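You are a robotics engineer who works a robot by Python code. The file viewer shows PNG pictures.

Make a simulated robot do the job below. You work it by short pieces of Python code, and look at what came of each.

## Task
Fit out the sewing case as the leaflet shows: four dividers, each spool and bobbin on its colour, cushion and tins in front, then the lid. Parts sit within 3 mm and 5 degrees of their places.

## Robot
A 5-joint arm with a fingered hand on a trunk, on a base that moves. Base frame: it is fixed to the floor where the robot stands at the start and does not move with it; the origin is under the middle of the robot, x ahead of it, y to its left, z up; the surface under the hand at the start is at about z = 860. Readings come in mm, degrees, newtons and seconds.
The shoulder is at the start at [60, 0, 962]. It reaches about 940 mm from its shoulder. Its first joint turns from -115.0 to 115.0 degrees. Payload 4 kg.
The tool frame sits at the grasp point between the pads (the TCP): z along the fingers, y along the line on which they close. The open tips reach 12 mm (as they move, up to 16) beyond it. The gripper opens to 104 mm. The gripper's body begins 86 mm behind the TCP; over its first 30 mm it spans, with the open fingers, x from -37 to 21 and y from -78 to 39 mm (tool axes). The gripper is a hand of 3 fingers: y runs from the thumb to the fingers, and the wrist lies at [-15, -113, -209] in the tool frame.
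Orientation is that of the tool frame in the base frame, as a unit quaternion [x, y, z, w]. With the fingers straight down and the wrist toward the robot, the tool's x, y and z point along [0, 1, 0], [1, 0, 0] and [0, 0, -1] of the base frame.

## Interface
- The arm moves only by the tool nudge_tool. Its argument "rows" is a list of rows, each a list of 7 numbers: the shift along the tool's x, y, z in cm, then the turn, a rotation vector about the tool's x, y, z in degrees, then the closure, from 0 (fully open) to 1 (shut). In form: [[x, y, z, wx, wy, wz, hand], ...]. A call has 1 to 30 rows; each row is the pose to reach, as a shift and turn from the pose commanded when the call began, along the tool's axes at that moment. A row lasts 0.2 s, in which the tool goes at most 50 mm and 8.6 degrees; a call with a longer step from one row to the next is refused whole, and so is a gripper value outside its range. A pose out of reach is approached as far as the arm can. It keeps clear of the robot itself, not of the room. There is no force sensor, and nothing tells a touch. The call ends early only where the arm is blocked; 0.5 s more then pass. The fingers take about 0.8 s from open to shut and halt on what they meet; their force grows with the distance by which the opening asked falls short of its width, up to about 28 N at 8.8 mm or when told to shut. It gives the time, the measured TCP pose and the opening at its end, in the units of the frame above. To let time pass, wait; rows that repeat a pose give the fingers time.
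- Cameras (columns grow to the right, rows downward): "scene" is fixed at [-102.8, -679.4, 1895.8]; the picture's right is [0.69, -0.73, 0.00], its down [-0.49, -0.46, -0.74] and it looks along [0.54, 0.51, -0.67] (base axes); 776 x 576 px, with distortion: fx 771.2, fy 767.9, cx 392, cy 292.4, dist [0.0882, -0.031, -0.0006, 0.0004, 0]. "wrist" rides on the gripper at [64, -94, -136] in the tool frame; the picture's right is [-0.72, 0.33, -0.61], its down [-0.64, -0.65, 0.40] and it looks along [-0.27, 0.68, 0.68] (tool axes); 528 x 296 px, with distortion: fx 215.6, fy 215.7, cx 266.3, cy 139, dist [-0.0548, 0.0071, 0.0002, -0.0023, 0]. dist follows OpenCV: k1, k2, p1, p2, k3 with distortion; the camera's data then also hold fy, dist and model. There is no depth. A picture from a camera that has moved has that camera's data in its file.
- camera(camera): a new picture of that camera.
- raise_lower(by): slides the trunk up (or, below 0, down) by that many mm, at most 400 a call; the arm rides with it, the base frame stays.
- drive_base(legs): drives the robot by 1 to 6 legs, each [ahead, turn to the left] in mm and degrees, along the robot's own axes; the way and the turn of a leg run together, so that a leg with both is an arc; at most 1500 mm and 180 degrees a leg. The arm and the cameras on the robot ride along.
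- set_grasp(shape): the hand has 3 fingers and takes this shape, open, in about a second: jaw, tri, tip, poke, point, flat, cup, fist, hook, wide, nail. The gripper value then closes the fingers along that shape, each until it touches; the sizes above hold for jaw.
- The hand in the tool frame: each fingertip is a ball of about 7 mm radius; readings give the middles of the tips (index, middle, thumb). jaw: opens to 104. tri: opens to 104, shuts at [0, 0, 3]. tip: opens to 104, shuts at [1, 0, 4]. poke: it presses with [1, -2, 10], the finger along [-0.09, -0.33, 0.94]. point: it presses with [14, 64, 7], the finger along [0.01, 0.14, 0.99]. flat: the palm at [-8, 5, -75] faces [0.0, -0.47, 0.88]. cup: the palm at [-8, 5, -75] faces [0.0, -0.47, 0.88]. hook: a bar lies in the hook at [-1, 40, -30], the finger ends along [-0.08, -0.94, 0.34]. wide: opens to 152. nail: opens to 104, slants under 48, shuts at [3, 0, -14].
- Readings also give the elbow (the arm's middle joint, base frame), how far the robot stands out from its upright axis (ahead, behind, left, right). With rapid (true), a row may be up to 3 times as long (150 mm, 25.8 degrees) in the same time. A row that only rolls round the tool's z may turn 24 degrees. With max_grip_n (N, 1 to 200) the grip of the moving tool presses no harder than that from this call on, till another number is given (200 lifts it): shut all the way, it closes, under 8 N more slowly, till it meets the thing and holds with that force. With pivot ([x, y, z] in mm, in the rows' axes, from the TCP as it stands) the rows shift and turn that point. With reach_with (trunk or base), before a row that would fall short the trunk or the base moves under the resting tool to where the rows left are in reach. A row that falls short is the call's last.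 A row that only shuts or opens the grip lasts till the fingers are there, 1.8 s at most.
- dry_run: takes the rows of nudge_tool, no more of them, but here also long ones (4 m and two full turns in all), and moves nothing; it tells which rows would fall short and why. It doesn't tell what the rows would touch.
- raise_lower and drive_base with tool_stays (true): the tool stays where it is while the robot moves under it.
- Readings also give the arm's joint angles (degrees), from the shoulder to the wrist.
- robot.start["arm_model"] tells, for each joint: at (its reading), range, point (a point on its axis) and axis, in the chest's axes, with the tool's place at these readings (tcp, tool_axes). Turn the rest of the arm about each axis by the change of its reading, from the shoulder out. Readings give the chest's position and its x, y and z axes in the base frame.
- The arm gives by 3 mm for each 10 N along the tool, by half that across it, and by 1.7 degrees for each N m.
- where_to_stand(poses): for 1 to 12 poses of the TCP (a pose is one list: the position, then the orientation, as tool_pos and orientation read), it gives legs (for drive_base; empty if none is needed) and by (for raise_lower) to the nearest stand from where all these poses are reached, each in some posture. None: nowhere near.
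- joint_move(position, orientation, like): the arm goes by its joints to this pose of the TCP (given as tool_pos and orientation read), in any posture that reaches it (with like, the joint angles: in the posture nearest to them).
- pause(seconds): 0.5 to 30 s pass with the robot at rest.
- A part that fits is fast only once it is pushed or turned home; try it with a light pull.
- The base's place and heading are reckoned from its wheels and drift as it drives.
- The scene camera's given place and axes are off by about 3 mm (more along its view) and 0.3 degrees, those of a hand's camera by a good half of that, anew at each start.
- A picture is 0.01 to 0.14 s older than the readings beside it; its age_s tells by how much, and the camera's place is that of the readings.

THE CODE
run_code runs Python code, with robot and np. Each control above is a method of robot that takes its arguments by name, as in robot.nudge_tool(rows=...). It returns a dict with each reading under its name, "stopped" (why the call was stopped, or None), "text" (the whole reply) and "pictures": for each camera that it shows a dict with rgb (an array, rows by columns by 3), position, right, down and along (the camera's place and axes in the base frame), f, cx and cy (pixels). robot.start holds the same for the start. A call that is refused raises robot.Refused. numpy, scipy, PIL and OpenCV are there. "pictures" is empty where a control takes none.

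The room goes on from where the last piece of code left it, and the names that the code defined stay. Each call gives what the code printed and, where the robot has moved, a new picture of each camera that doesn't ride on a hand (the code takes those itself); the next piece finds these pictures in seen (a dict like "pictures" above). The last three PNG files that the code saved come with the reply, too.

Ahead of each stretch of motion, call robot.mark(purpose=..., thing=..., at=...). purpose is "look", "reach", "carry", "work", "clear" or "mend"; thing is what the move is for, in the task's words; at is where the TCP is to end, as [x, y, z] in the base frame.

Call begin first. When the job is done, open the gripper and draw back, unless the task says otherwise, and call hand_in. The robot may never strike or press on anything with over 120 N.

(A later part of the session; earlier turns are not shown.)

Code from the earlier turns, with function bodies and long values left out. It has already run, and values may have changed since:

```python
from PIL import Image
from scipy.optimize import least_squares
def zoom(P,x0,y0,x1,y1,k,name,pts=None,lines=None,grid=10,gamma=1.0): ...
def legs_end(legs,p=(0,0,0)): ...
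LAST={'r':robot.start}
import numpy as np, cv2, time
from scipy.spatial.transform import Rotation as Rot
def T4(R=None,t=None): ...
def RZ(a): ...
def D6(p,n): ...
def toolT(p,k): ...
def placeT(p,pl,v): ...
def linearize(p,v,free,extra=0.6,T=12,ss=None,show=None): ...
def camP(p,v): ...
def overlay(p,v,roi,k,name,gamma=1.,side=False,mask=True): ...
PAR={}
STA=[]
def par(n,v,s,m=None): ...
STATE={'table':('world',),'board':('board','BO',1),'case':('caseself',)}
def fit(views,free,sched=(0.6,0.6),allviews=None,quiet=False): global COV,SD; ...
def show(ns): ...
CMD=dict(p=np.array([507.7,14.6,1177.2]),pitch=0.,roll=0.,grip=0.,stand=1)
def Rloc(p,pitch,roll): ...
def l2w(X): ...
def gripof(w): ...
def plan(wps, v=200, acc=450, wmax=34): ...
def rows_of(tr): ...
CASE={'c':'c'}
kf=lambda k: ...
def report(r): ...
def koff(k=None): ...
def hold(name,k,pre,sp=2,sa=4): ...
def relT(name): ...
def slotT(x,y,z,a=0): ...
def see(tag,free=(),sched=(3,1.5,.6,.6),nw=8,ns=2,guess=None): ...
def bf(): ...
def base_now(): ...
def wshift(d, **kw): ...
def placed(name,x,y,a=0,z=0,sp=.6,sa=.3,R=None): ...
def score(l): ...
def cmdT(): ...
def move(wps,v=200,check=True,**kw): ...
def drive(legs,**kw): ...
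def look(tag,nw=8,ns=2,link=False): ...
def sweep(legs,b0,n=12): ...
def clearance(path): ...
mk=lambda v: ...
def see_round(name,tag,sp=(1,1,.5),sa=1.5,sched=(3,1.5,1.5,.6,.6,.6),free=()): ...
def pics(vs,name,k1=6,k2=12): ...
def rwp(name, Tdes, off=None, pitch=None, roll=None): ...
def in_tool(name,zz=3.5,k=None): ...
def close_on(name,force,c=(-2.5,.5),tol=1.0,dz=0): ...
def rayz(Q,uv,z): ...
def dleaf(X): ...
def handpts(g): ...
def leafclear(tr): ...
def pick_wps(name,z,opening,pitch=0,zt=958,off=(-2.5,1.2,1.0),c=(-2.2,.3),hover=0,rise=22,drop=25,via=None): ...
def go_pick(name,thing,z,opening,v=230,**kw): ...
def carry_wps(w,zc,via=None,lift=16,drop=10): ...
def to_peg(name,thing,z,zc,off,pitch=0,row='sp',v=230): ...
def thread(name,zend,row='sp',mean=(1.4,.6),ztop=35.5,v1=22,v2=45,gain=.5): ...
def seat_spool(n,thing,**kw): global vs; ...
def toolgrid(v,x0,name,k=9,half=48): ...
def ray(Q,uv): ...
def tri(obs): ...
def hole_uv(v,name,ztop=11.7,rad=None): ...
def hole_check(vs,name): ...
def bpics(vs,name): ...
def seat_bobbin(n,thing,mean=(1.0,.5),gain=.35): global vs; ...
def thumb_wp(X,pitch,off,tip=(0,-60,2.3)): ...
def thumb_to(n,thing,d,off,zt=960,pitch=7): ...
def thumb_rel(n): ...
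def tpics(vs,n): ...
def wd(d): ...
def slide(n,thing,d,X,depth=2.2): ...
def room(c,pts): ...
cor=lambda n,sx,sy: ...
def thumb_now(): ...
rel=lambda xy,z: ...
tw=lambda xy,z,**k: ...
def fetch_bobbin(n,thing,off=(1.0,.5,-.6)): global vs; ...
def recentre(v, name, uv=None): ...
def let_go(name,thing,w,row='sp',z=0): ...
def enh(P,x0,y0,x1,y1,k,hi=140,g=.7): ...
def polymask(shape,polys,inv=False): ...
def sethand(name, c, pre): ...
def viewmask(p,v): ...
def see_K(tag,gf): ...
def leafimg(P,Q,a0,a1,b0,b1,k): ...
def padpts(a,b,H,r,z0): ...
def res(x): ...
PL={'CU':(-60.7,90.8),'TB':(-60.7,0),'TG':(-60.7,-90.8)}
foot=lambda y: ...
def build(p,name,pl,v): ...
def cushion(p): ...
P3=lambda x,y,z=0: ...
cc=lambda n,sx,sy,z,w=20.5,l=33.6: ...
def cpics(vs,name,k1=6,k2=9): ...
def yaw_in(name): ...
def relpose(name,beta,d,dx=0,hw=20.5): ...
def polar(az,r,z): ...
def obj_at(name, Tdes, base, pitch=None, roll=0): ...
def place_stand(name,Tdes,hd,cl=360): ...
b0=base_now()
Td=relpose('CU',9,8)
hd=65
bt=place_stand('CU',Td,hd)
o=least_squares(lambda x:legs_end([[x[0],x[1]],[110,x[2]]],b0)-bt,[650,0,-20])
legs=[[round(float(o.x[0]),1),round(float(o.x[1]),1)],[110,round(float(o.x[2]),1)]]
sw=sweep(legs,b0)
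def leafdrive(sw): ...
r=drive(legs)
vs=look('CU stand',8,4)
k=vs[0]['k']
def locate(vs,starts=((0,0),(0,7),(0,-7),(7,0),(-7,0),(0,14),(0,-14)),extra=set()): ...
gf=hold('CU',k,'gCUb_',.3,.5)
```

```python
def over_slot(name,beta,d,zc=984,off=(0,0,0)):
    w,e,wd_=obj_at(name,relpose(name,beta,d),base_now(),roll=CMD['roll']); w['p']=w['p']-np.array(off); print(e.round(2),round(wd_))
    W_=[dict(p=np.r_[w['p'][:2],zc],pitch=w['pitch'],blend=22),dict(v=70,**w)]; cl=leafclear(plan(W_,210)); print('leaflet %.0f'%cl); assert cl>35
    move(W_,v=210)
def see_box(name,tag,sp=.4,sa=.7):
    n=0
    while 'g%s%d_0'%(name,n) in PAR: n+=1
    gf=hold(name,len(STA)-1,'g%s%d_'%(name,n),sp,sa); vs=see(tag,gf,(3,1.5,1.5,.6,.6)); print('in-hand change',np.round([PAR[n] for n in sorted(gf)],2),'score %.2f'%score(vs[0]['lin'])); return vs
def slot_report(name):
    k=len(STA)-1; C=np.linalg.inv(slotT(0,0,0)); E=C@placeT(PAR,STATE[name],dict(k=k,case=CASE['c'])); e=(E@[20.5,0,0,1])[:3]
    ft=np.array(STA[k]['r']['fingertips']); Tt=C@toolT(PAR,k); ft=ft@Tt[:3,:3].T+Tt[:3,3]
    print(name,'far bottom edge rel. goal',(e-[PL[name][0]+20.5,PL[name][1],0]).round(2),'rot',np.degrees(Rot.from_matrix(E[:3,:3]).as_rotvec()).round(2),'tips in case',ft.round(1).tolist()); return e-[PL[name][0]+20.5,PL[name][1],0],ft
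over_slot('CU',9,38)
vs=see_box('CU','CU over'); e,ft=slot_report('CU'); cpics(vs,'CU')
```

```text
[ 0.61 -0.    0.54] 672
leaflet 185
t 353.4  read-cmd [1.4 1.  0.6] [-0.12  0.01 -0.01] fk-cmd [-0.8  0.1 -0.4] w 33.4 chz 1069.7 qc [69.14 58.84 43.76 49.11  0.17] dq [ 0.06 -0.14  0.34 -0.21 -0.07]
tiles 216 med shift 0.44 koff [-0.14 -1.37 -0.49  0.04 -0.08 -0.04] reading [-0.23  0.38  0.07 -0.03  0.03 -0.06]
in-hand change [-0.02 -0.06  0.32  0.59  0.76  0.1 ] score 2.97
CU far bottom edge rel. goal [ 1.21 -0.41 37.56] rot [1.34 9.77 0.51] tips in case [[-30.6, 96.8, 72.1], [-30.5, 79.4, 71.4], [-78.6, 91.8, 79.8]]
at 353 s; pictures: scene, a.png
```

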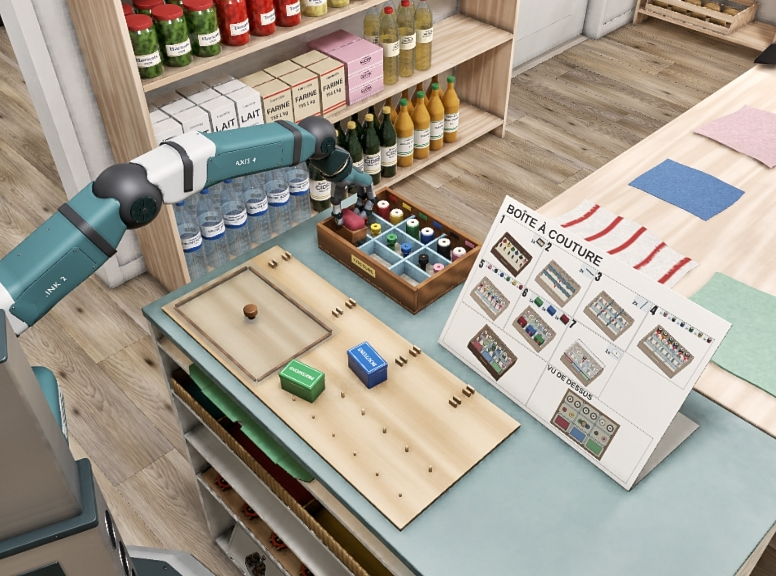

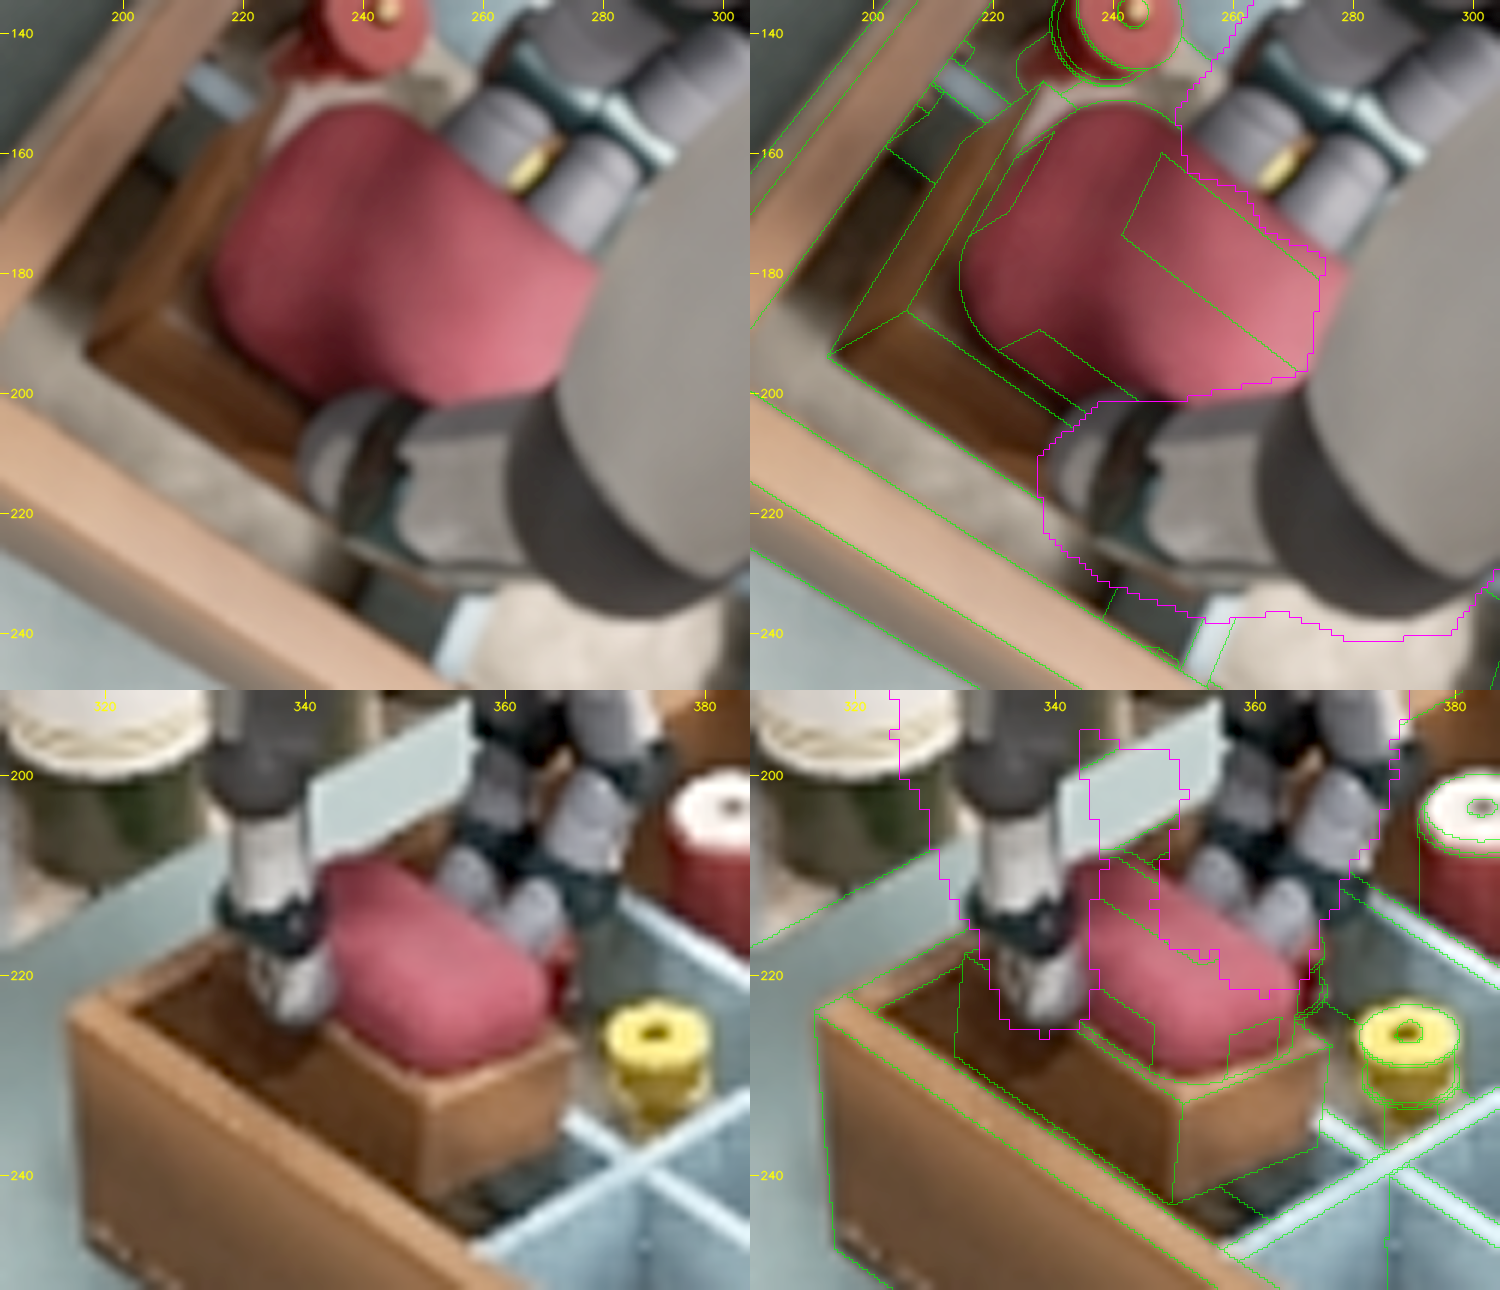

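```python
import inspect
slot_report('CU')
```

```text
CU far bottom edge rel. goal [ 1.21 -0.41 37.56] rot [1.34 9.77 0.51] tips in case [[-30.6, 96.8, 72.1], [-30.5, 79.4, 71.4], [-78.6, 91.8, 79.8]]
at 353 s; pictures: none, as the robot has not moved
```

```python
print(CMD)
w=robot.camera(camera='wrist')['pictures']['wrist']['rgb']; s=robot.camera(camera='scene')['pictures']['scene']['rgb']
Image.fromarray(w).resize((1056,592),Image.LANCZOS).save('w.png'); Image.fromarray(s).resize((1164,864),Image.LANCZOS).save('s.png')
```

```text
{'p': array([ 339.22464115, -690.26192597,  948.49945995]), 'pitch': np.float64(-8.711923957722606), 'roll': np.float64(0.1677055735455648), 'grip': np.float64(1.0), 'stand': 15, 'T': None}
at 353 s; pictures: w.png, s.png
```

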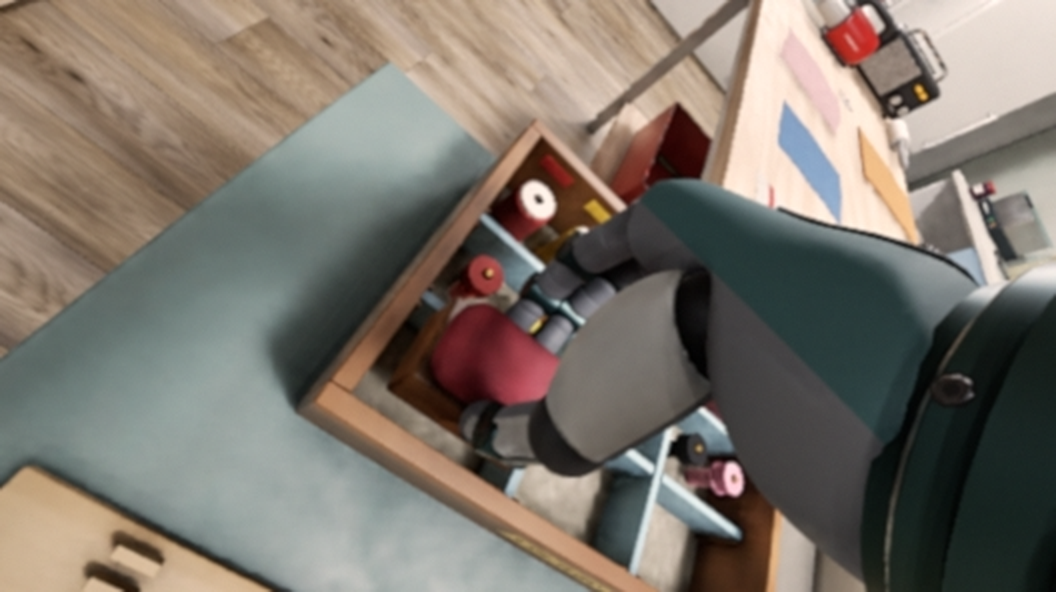

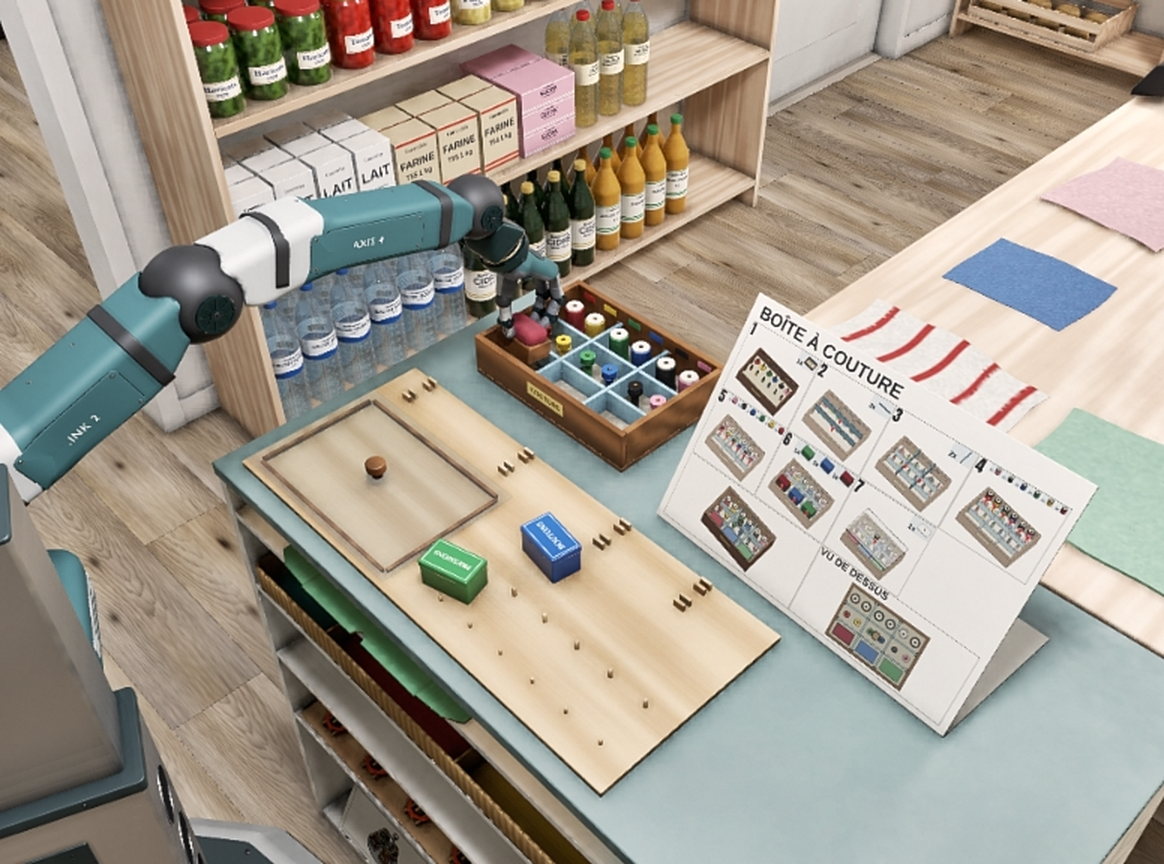

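```python
w=wshift([-1.0,.3,-28.5]); robot.mark(purpose='carry',thing='cushion',at=[float(a) for a in l2w(w['p']).round(0)])
move([w],v=60)
vs=see_box('CU','cu_low'); slot_report('CU'); cpics(vs,'CU')
```

```text
t 354.5  read-cmd [ 0.5 -0.3  0.4] [-0.17 -0.11  0.04] fk-cmd [-1.  -0.3 -0.7] w 33.4 chz 1069.7 qc [69.12 59.83 46.52 45.36  0.17] dq [ 0.08 -0.03  0.18 -0.16 -0.07]
tiles 225 med shift 0.41 koff [-0.35 -1.73 -0.1  -0.07 -0.06 -0.08] reading [-0.66 -0.13  0.32 -0.07 -0.   -0.04]
in-hand change [0.12 0.05 0.03 0.03 0.02 0.05] score 2.85
CU far bottom edge rel. goal [ 0.65 -0.42  9.47] rot [1.32 9.69 0.53] tips in case [[-31.3, 96.7, 44.0], [-31.2, 79.3, 43.3], [-79.4, 91.8, 51.6]]
at 355 s; pictures: scene, a.png
```

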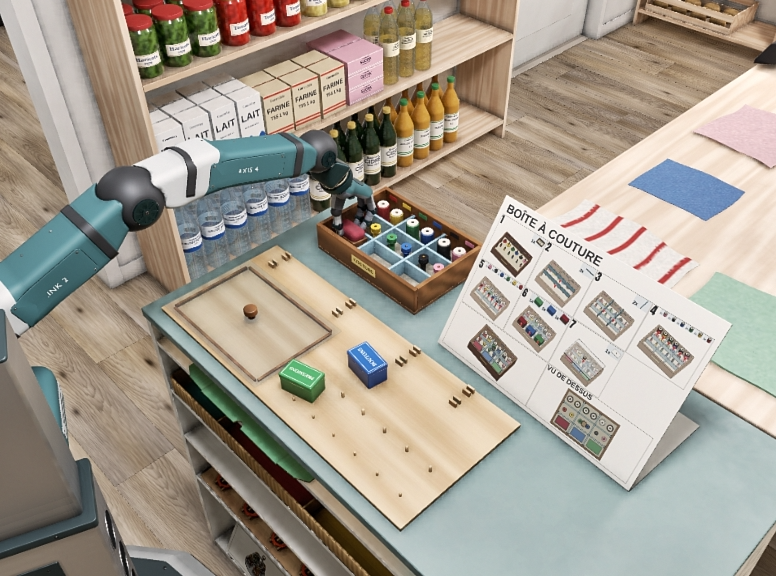

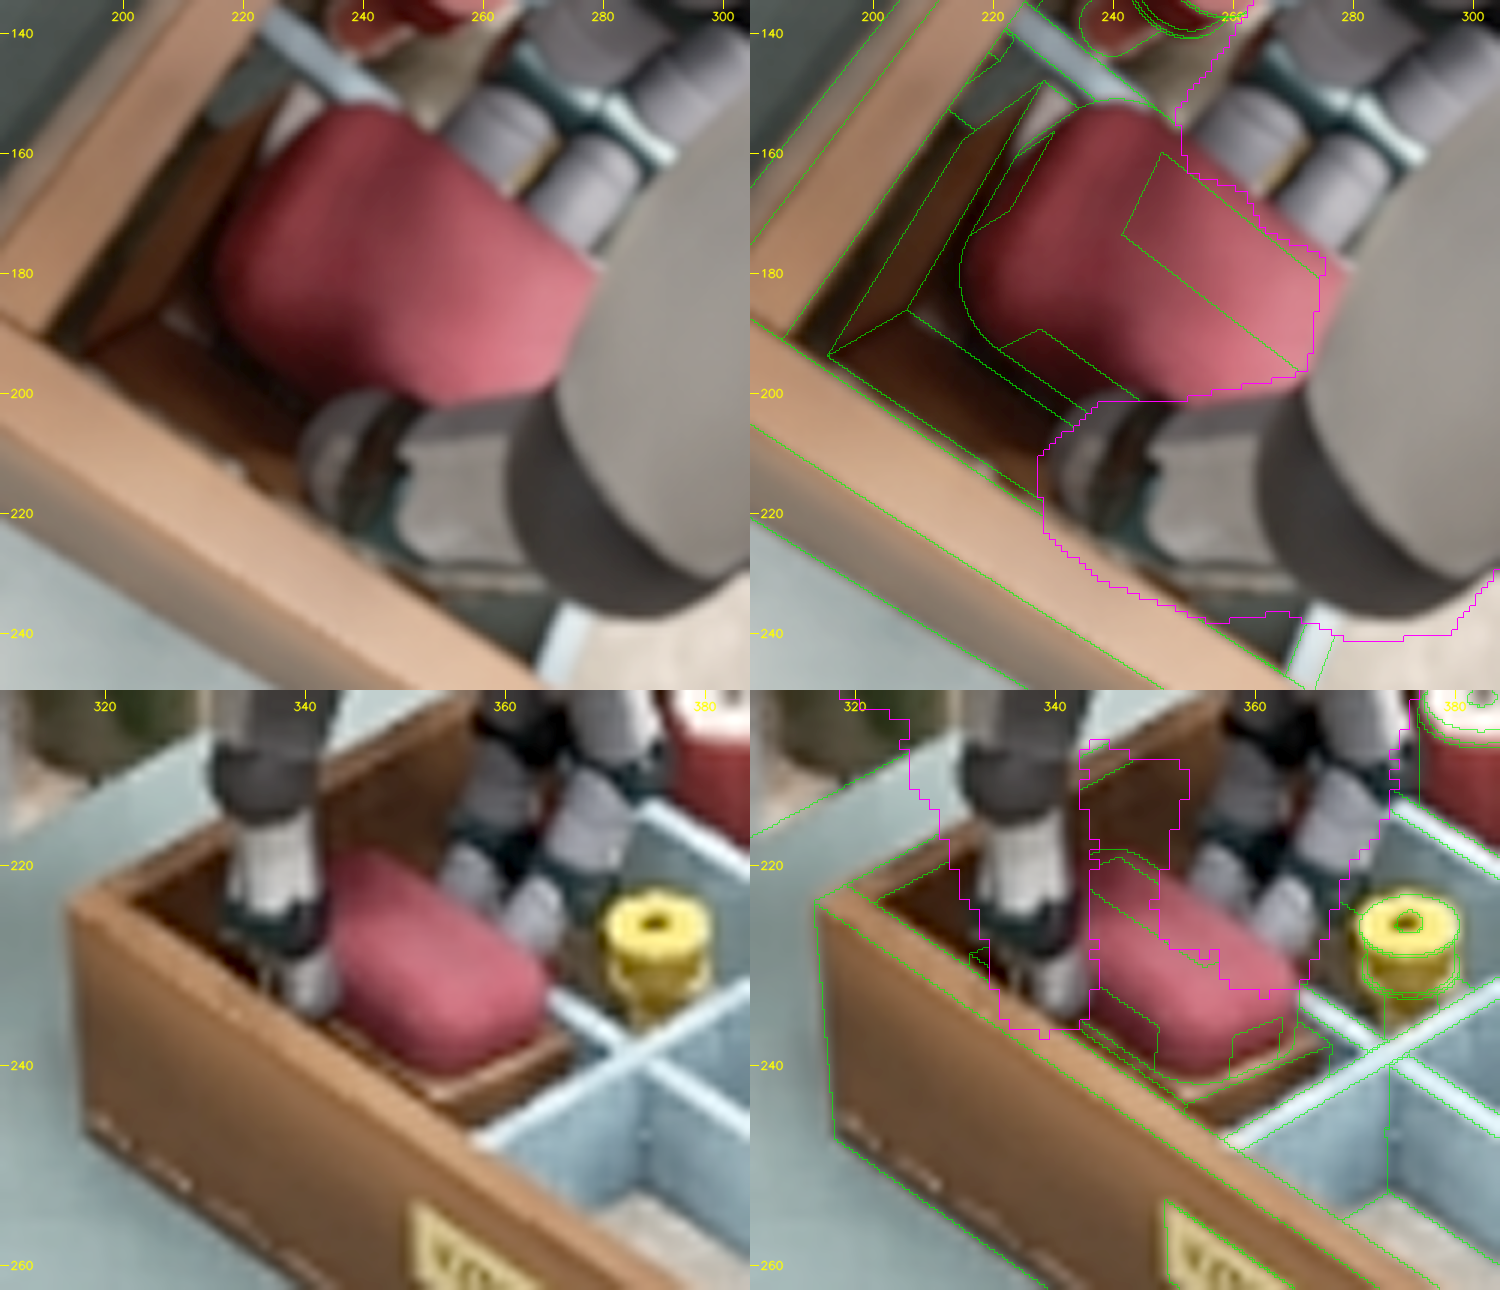

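```python
w=wshift([0,0,-1.0],grip=gripof(41)); robot.mark(purpose='clear',thing='cushion',at=[float(a) for a in l2w(w['p']).round(0)])
tr=plan([dict(p=w['p'])],30); rows=rows_of(tr); s=tr[-1]; g=gripof(41)
r=robot.nudge_tool(rows=rows+[list(rows[-1][:6])+[g]]); CMD.update(p=s[:3].copy(),grip=g,T=None); LAST['r']=r; report(r); print(r['fingertips'])
f=placed('CU',-60.7,90.8,sp=3,sa=[2,3,3]); vs=see('cu_rel',f,(3,3,1.5,1.5,.6,.6)); show(sorted(f)); print(score(vs[0]['lin'])); cpics(vs,'CU')
```

```text
t 355.8  read-cmd [ 0.7 -0.6  0.8] [-0.16 -0.11  0.04] fk-cmd [-0.6 -1.1  1.3] w 39.8 chz 1069.8 qc [69.12 59.89 46.59 45.23  0.17] dq [ 0.08 -0.09  0.01 -0.13 -0.07]
[[5.4, 25.2, 3.3], [-10.5, 26.0, 4.2], [-0.4, -28.6, 2.9]]
tiles 223 med shift 0.34 koff [-0.28 -2.01  0.19 -0.25 -0.07 -0.1 ] reading [-0.42 -0.72  1.53 -0.19 -0.05 -0.04]
pCU_0 1.57(0.91), pCU_1 2.69(0.81), pCU_2 2.36(1.09), pCU_3 1.84(1.21), pCU_4 -2.18(1.18), pCU_5 2.25(0.90)
2.8296052377856333
at 356 s; pictures: scene, a.png
```

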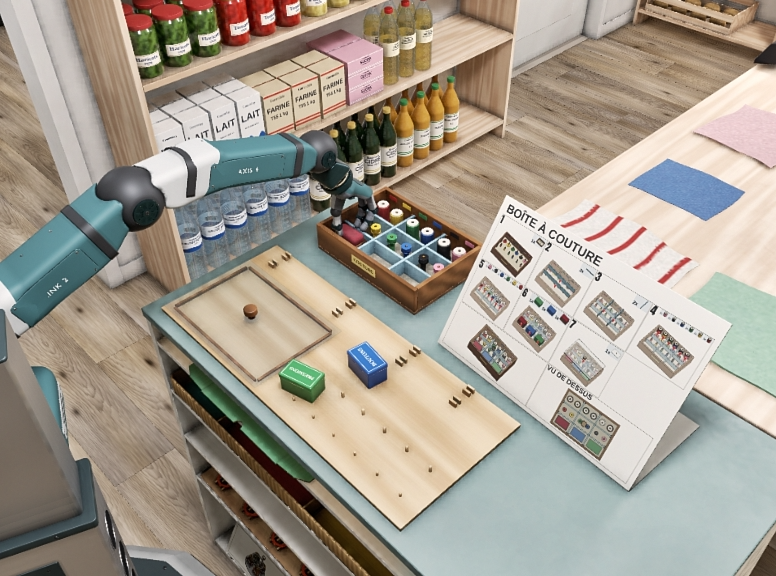

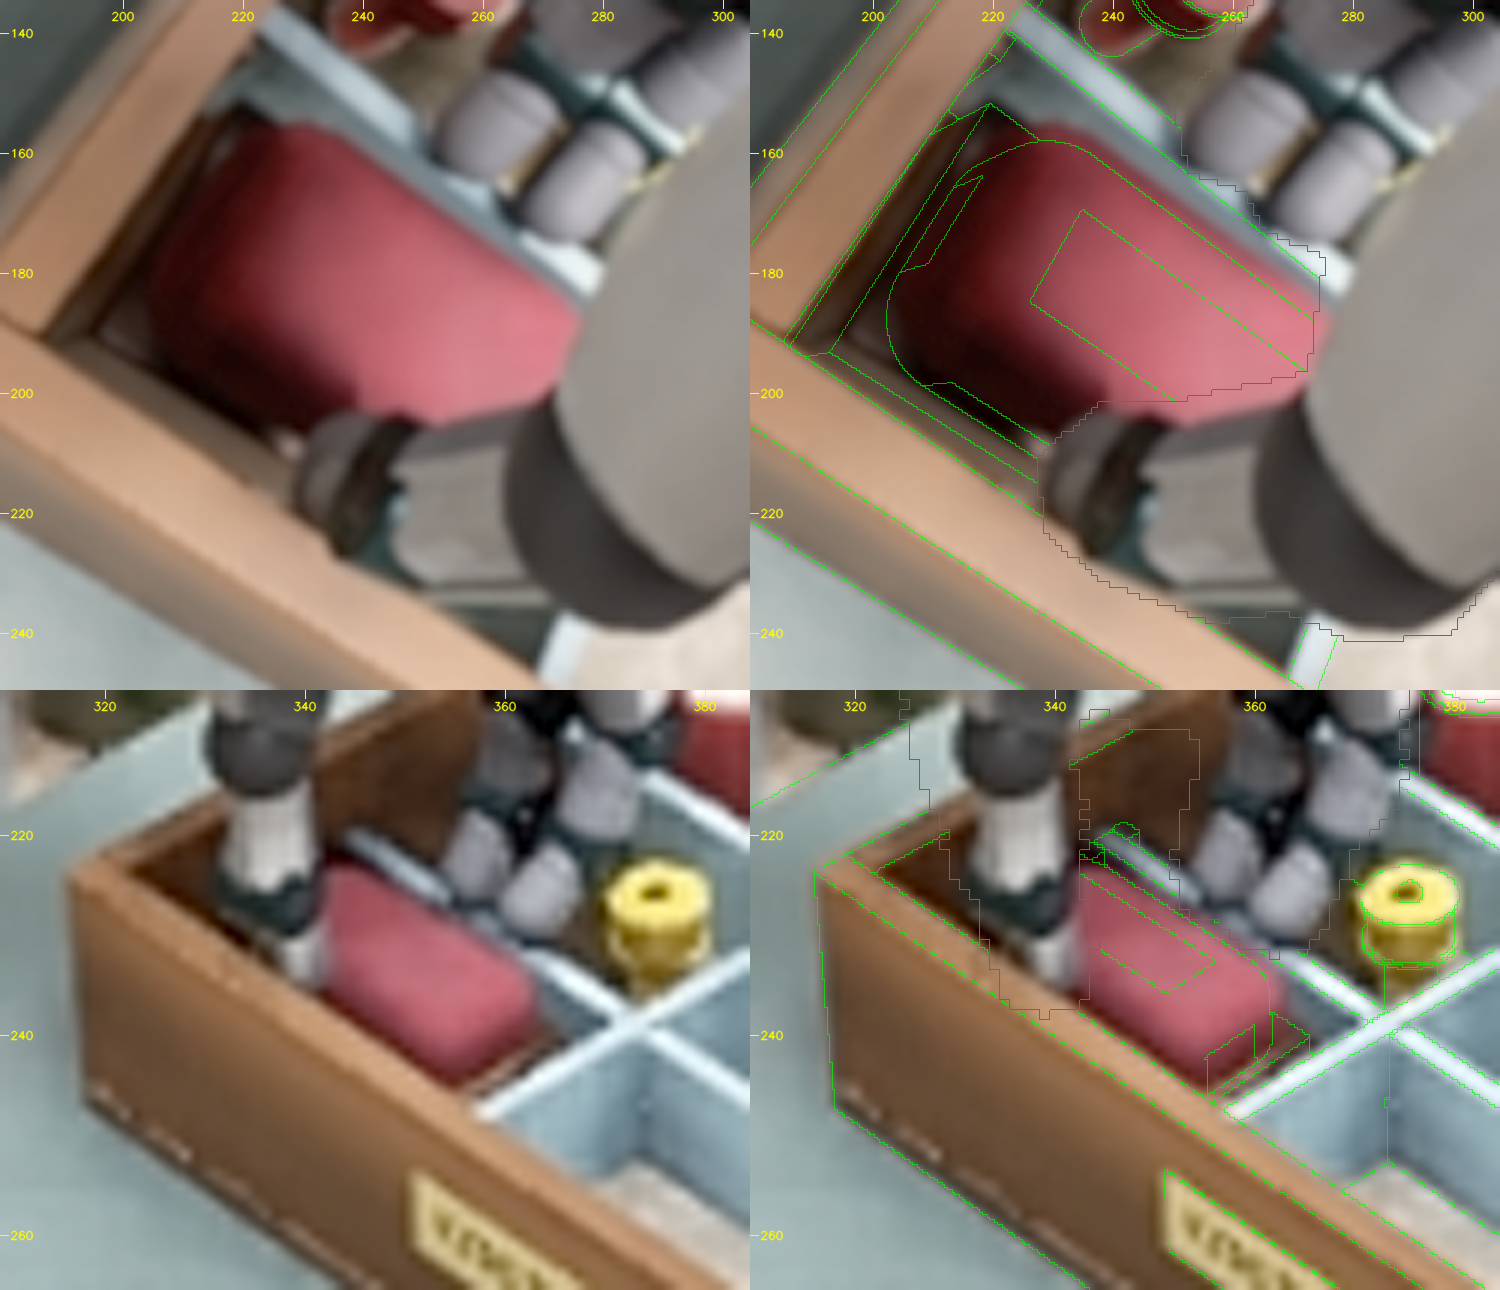

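```python
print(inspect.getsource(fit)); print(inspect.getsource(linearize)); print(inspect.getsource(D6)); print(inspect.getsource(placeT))
ns=sorted(f)
for st in ([0,0,0,0,0,0],[3,0,0,0,0,0],[3,0,3,0,6,0],[5,0,0,0,0,0],[0,-3,3,0,4,0]):
    for n,x in zip(ns,st): PAR[n]=x
    fit(vs,f,(1.5,1.5,.6,.6),quiet=True); print(st,np.round([PAR[n] for n in ns],2),score(vs[0]['lin']),score(vs[1]['lin']))
cpics(vs,'CU')
```

```text
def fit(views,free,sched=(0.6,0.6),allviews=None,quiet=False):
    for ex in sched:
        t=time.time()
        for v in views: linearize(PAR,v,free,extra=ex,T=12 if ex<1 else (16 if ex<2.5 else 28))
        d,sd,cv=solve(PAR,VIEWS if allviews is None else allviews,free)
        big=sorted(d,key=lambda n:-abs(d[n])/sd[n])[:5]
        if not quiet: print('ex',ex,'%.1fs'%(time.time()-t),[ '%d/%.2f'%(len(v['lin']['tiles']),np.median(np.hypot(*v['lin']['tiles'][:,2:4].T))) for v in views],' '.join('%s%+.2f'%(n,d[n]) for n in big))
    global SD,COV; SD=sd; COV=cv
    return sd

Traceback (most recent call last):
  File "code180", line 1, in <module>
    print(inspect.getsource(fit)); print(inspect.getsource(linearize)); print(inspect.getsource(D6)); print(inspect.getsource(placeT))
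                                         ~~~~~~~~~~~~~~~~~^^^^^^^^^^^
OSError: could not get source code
at 356 s; pictures: none, as the robot has not moved
```

```python
ns=sorted(f)
for st in ([0,0,0,0,0,0],[3,0,0,0,0,0],[3,0,3,0,6,0],[5,0,0,0,0,0],[0,-3,3,0,4,0]):
    for n,x in zip(ns,st): PAR[n]=x
    fit(vs,f,(1.5,1.5,.6,.6),quiet=True); print(st,np.round([PAR[n] for n in ns],2),score(vs[0]['lin']),score(vs[1]['lin']))
cpics(vs,'CU')
```

```text
[0, 0, 0, 0, 0, 0] [ 0.96  0.12  2.   -0.14 -1.78  2.06] 2.426268461966341 3.5986474892568494
[3, 0, 0, 0, 0, 0] [2.2  2.33 2.38 1.28 1.13 2.58] 2.30627768628861 3.3659124451840867
[3, 0, 3, 0, 6, 0] [ 4.73 -2.24  1.17 -1.14  3.53  0.93] 2.5532134862000597 3.5855918540759566
[5, 0, 0, 0, 0, 0] [3.04 1.93 1.81 0.7  0.34 2.9 ] 2.296930694610764 3.356888563282793
[0, -3, 3, 0, 4, 0] [ 2.22 -1.74  3.41 -0.32  0.42  1.62] 2.388474128876147 3.3699025754297876
at 356 s; pictures: a.png
```

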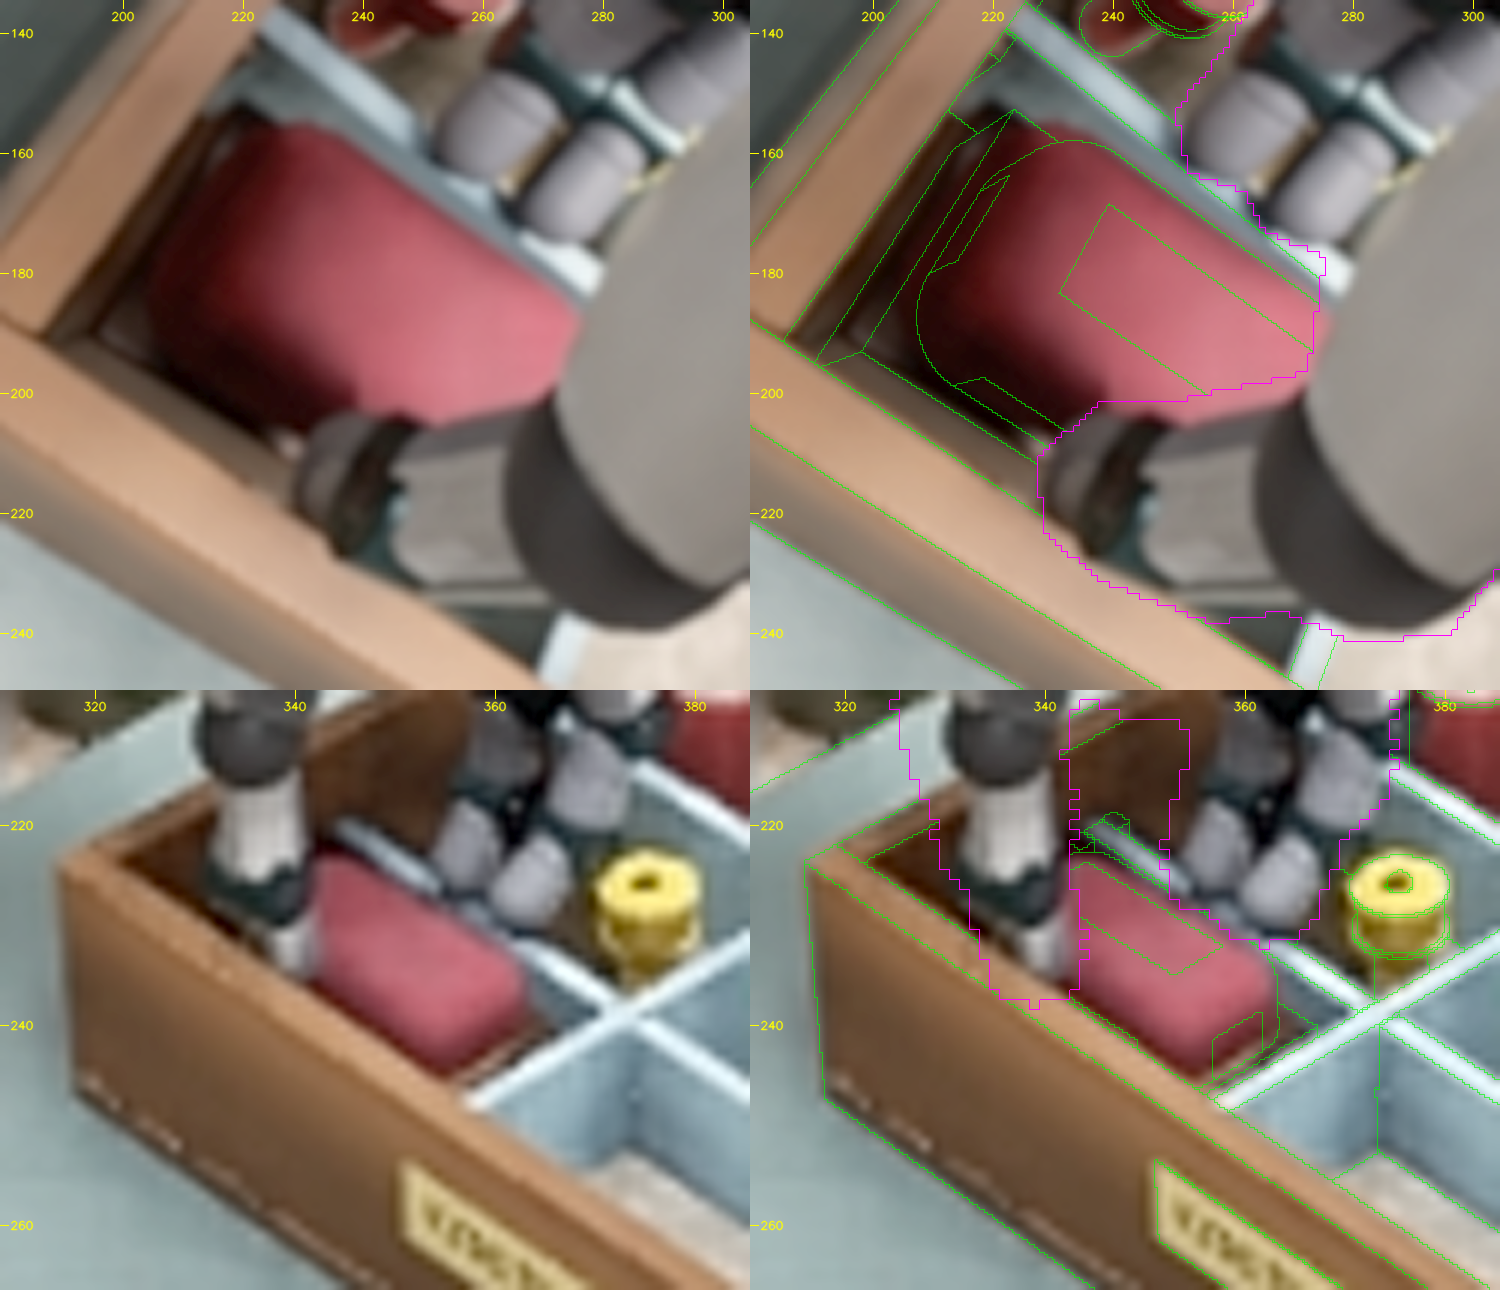

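```python
print([k for k in PAR if k.startswith('CU') or k.startswith('cu')], [round(float(PAR[k]),2) for k in PAR if k.startswith('CU') or k.startswith('cu')])
print(vs[0].keys())
for n,x in zip(ns,[0,0,0,0,0,0]): PAR[n]=x
a=overlay(PAR,vs[0],(180,135,290,225),8,None,gamma=.45,side=True); b=overlay(PAR,vs[1],(325,212,380,257),16,None,gamma=.7,side=True)
Image.fromarray(np.concatenate([a,b],0)).save('a.png')
```

```text
['CUx', 'CUy', 'CUa', 'cuw', 'cul', 'cuh'] [428.73, -205.98, 25.96, 20.54, 33.72, 24.69]
dict_keys(['P', 'cam', 'k', 'state', 'case', 'tag', 'r', 'wt', 'hm', 'lin'])
at 356 s; pictures: a.png
```

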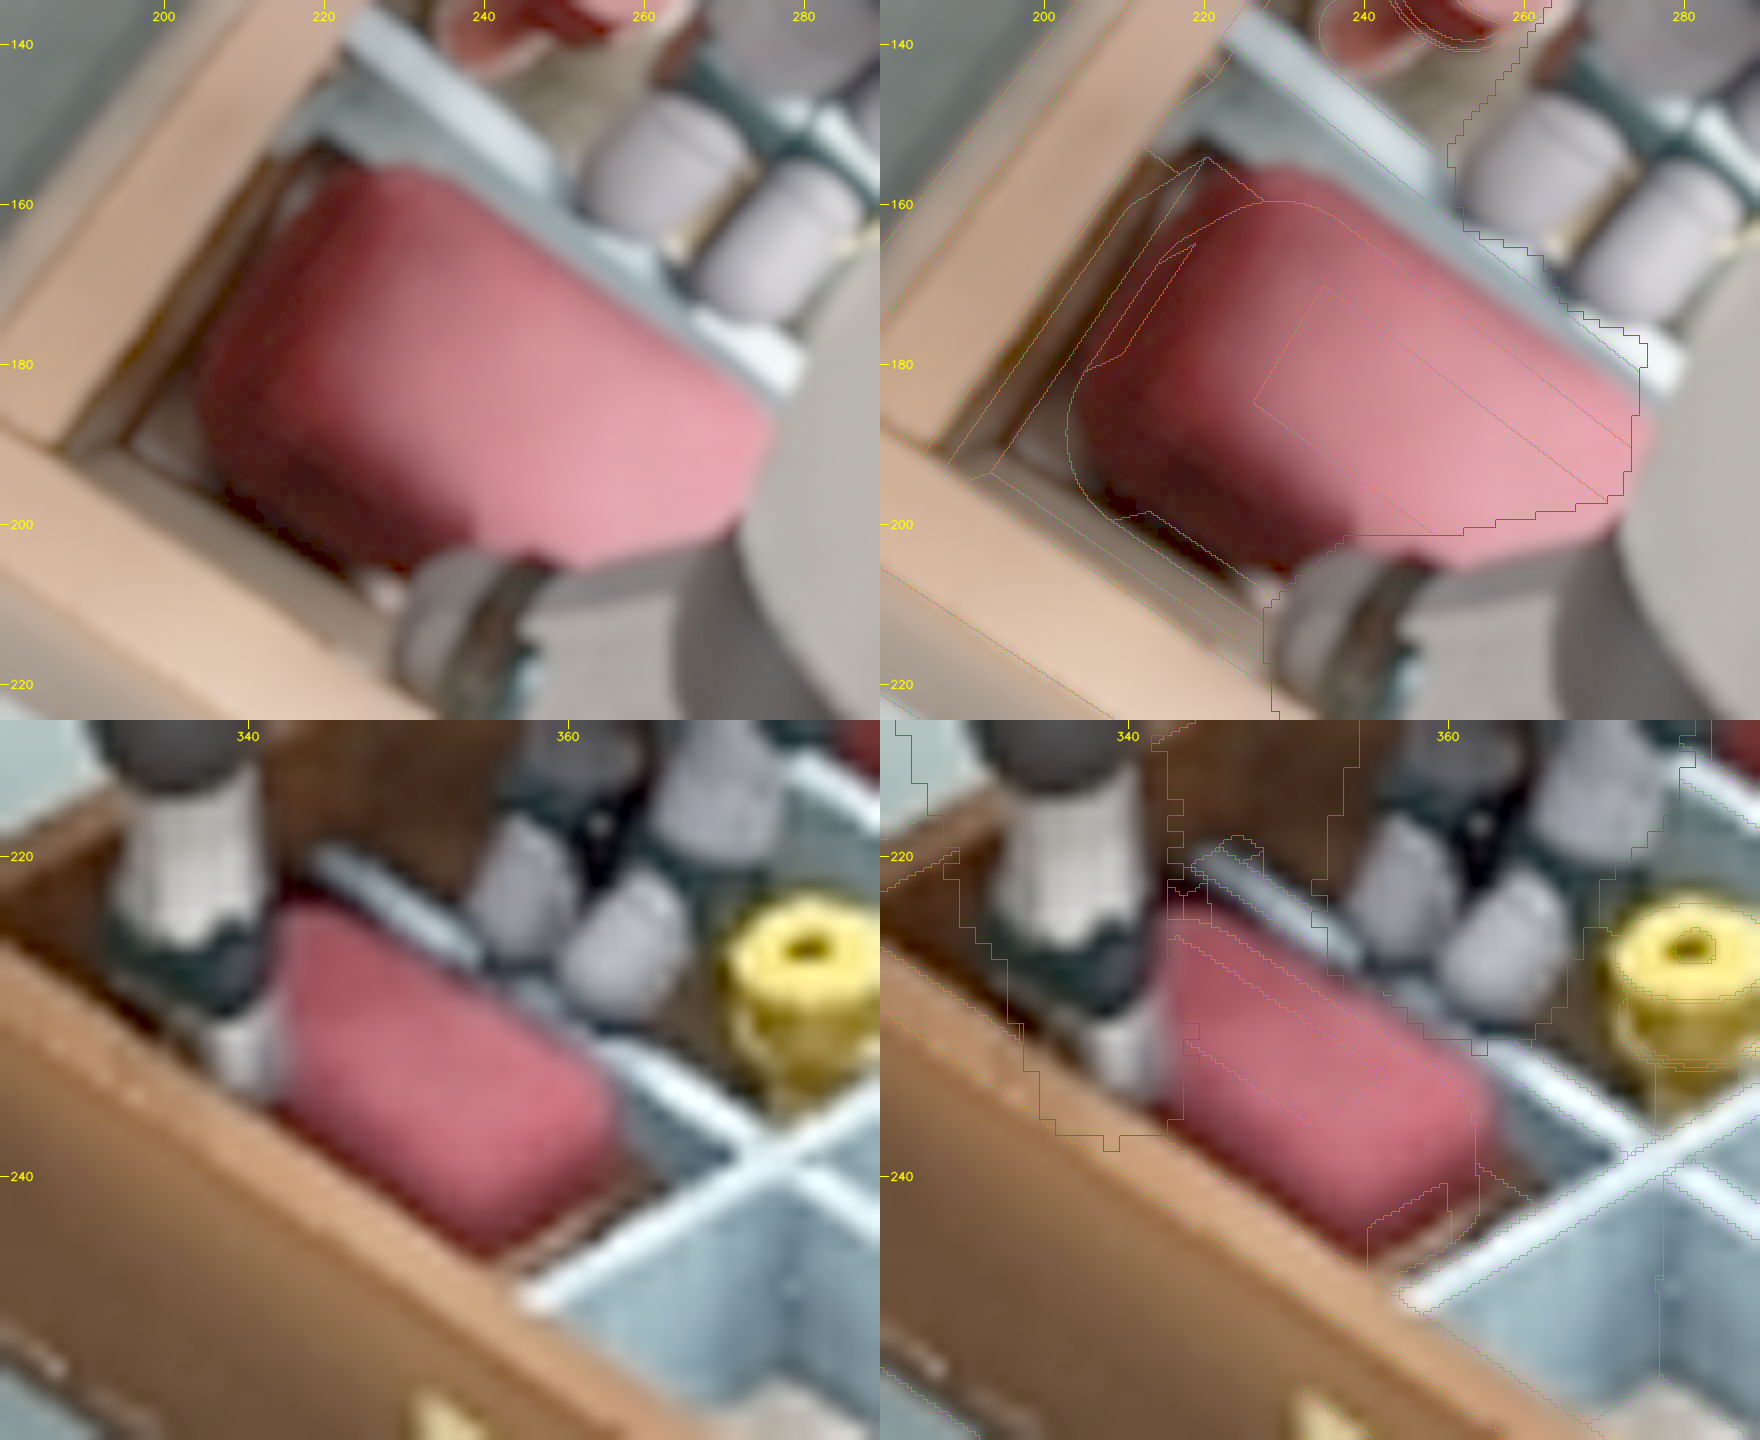

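```python
C=slotT(0,0,0); Ci=np.linalg.inv(C)
def inC(v,uv,z):
    X=rayz(camP(PAR,v),np.array(uv,float),C[2,3]+z); return (Ci@np.r_[X[:3] if len(X)==3 else np.r_[X,C[2,3]+z],1])[:3].round(1)
for z in (24.7,27,29):
    print(z,'near-left',inC(vs[0],(195.5,190),z),'far-left',inC(vs[0],(218,152.7),z),'near edge',inC(vs[0],(223,206.5),z),'scene far-right',inC(vs[1],(365.8,240.2),z))
print('nominal',[-81.2,124.5],[-40.2,124.5],[-40.2,57.1])
print(koff(), [ (k,round(float(PAR[k]),2)) for k in PAR if k.startswith('p') and len(k)<5 and not k[1].isupper()][:40])
zoom(vs[0]['P'],180,140,240,215,14,'a.png',gamma=.4)
```

```text
24.7 near-left [-78.  124.8  24.7] far-left [-40.5 127.   24.7] near edge [-76.4  98.   24.7] scene far-right [-36.2  61.4  24.7]
27 near-left [-78.6 125.2  27. ] far-left [-41.6 127.4  27. ] near edge [-77.   98.7  27. ] scene far-right [-38.1  59.2  27. ]
29 near-left [-79.2 125.6  29. ] far-left [-42.6 127.8  29. ] near edge [-77.6  99.4  29. ] scene far-right [-39.7  57.3  29. ]
nominal [-81.2, 124.5] [-40.2, 124.5] [-40.2, 57.1]
[-0.2829959  -2.01404795  0.18948577 -0.24595586 -0.07347127 -0.10232963] [('px', 60.21)]
at 356 s; pictures: a.png
```

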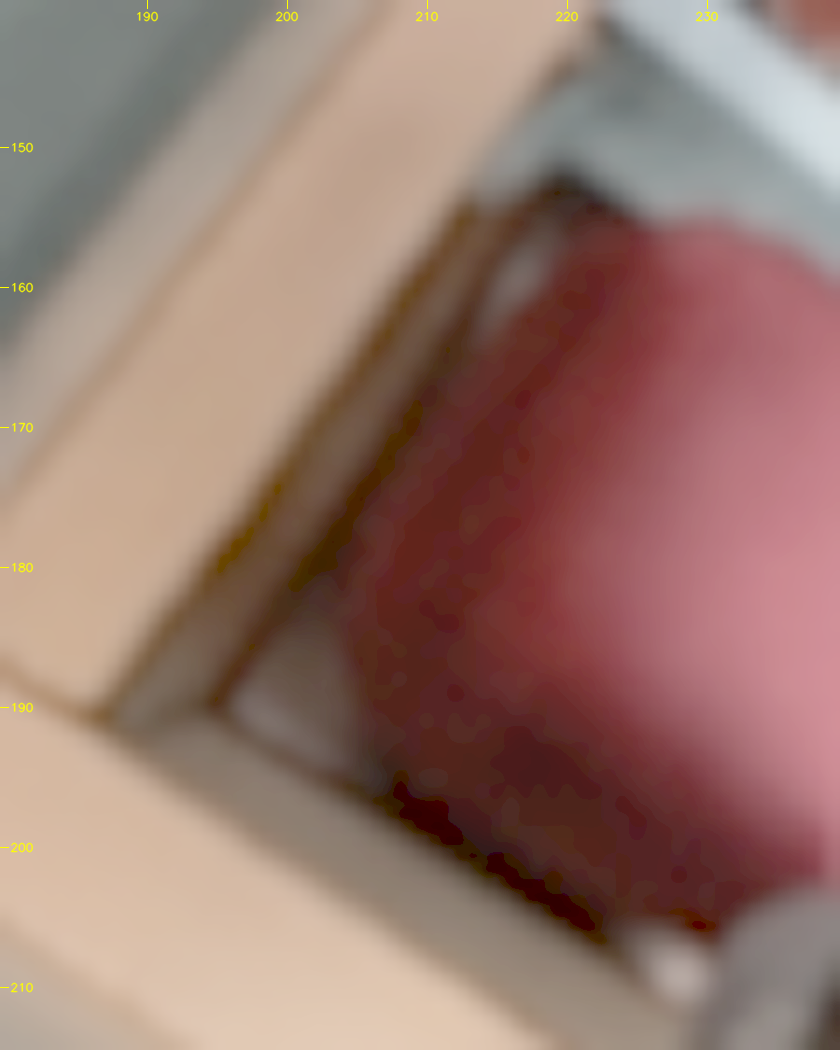

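```python
f3={'pCU_0','pCU_1','pCU_5'}
for st in ([4,2,0,0,0,3],[6,2,0,0,0,3],[4,4,0,0,0,1],[2,1,0,0,0,4]):
    for n,x in zip(ns,st): PAR[n]=x
    fit(vs,f3,(1.5,.6,.6,.6),quiet=True); print(st,np.round([PAR[n] for n in ns],2),score(vs[0]['lin']),score(vs[1]['lin']))
for n,x in zip(ns,[4,2.3,0,0,0,3]): PAR[n]=x
fit(vs,f3,(1.5,.6,.6,.6),quiet=True)
a=overlay(PAR,vs[0],(180,135,290,225),7,None,gamma=.5,side=True); b=overlay(PAR,vs[1],(325,212,380,257),14,None,gamma=.7,side=True)
Image.fromarray(np.concatenate([a,b],0)).save('a.png')
```

```text
[4, 2, 0, 0, 0, 3] [3.65 1.77 0.   0.   0.   2.7 ] 2.338515400904256 3.5795631868445517
[6, 2, 0, 0, 0, 3] [3.89 1.76 0.   0.   0.   2.71] 2.325576992968125 3.5837257647432934
[4, 4, 0, 0, 0, 1] [3.61 1.88 0.   0.   0.   2.49] 2.3358070684347694 3.5849371936723955
[2, 1, 0, 0, 0, 4] [2.88 1.62 0.   0.   0.   3.05] 2.4491090581292996 3.5901001998184285
at 356 s; pictures: a.png
```

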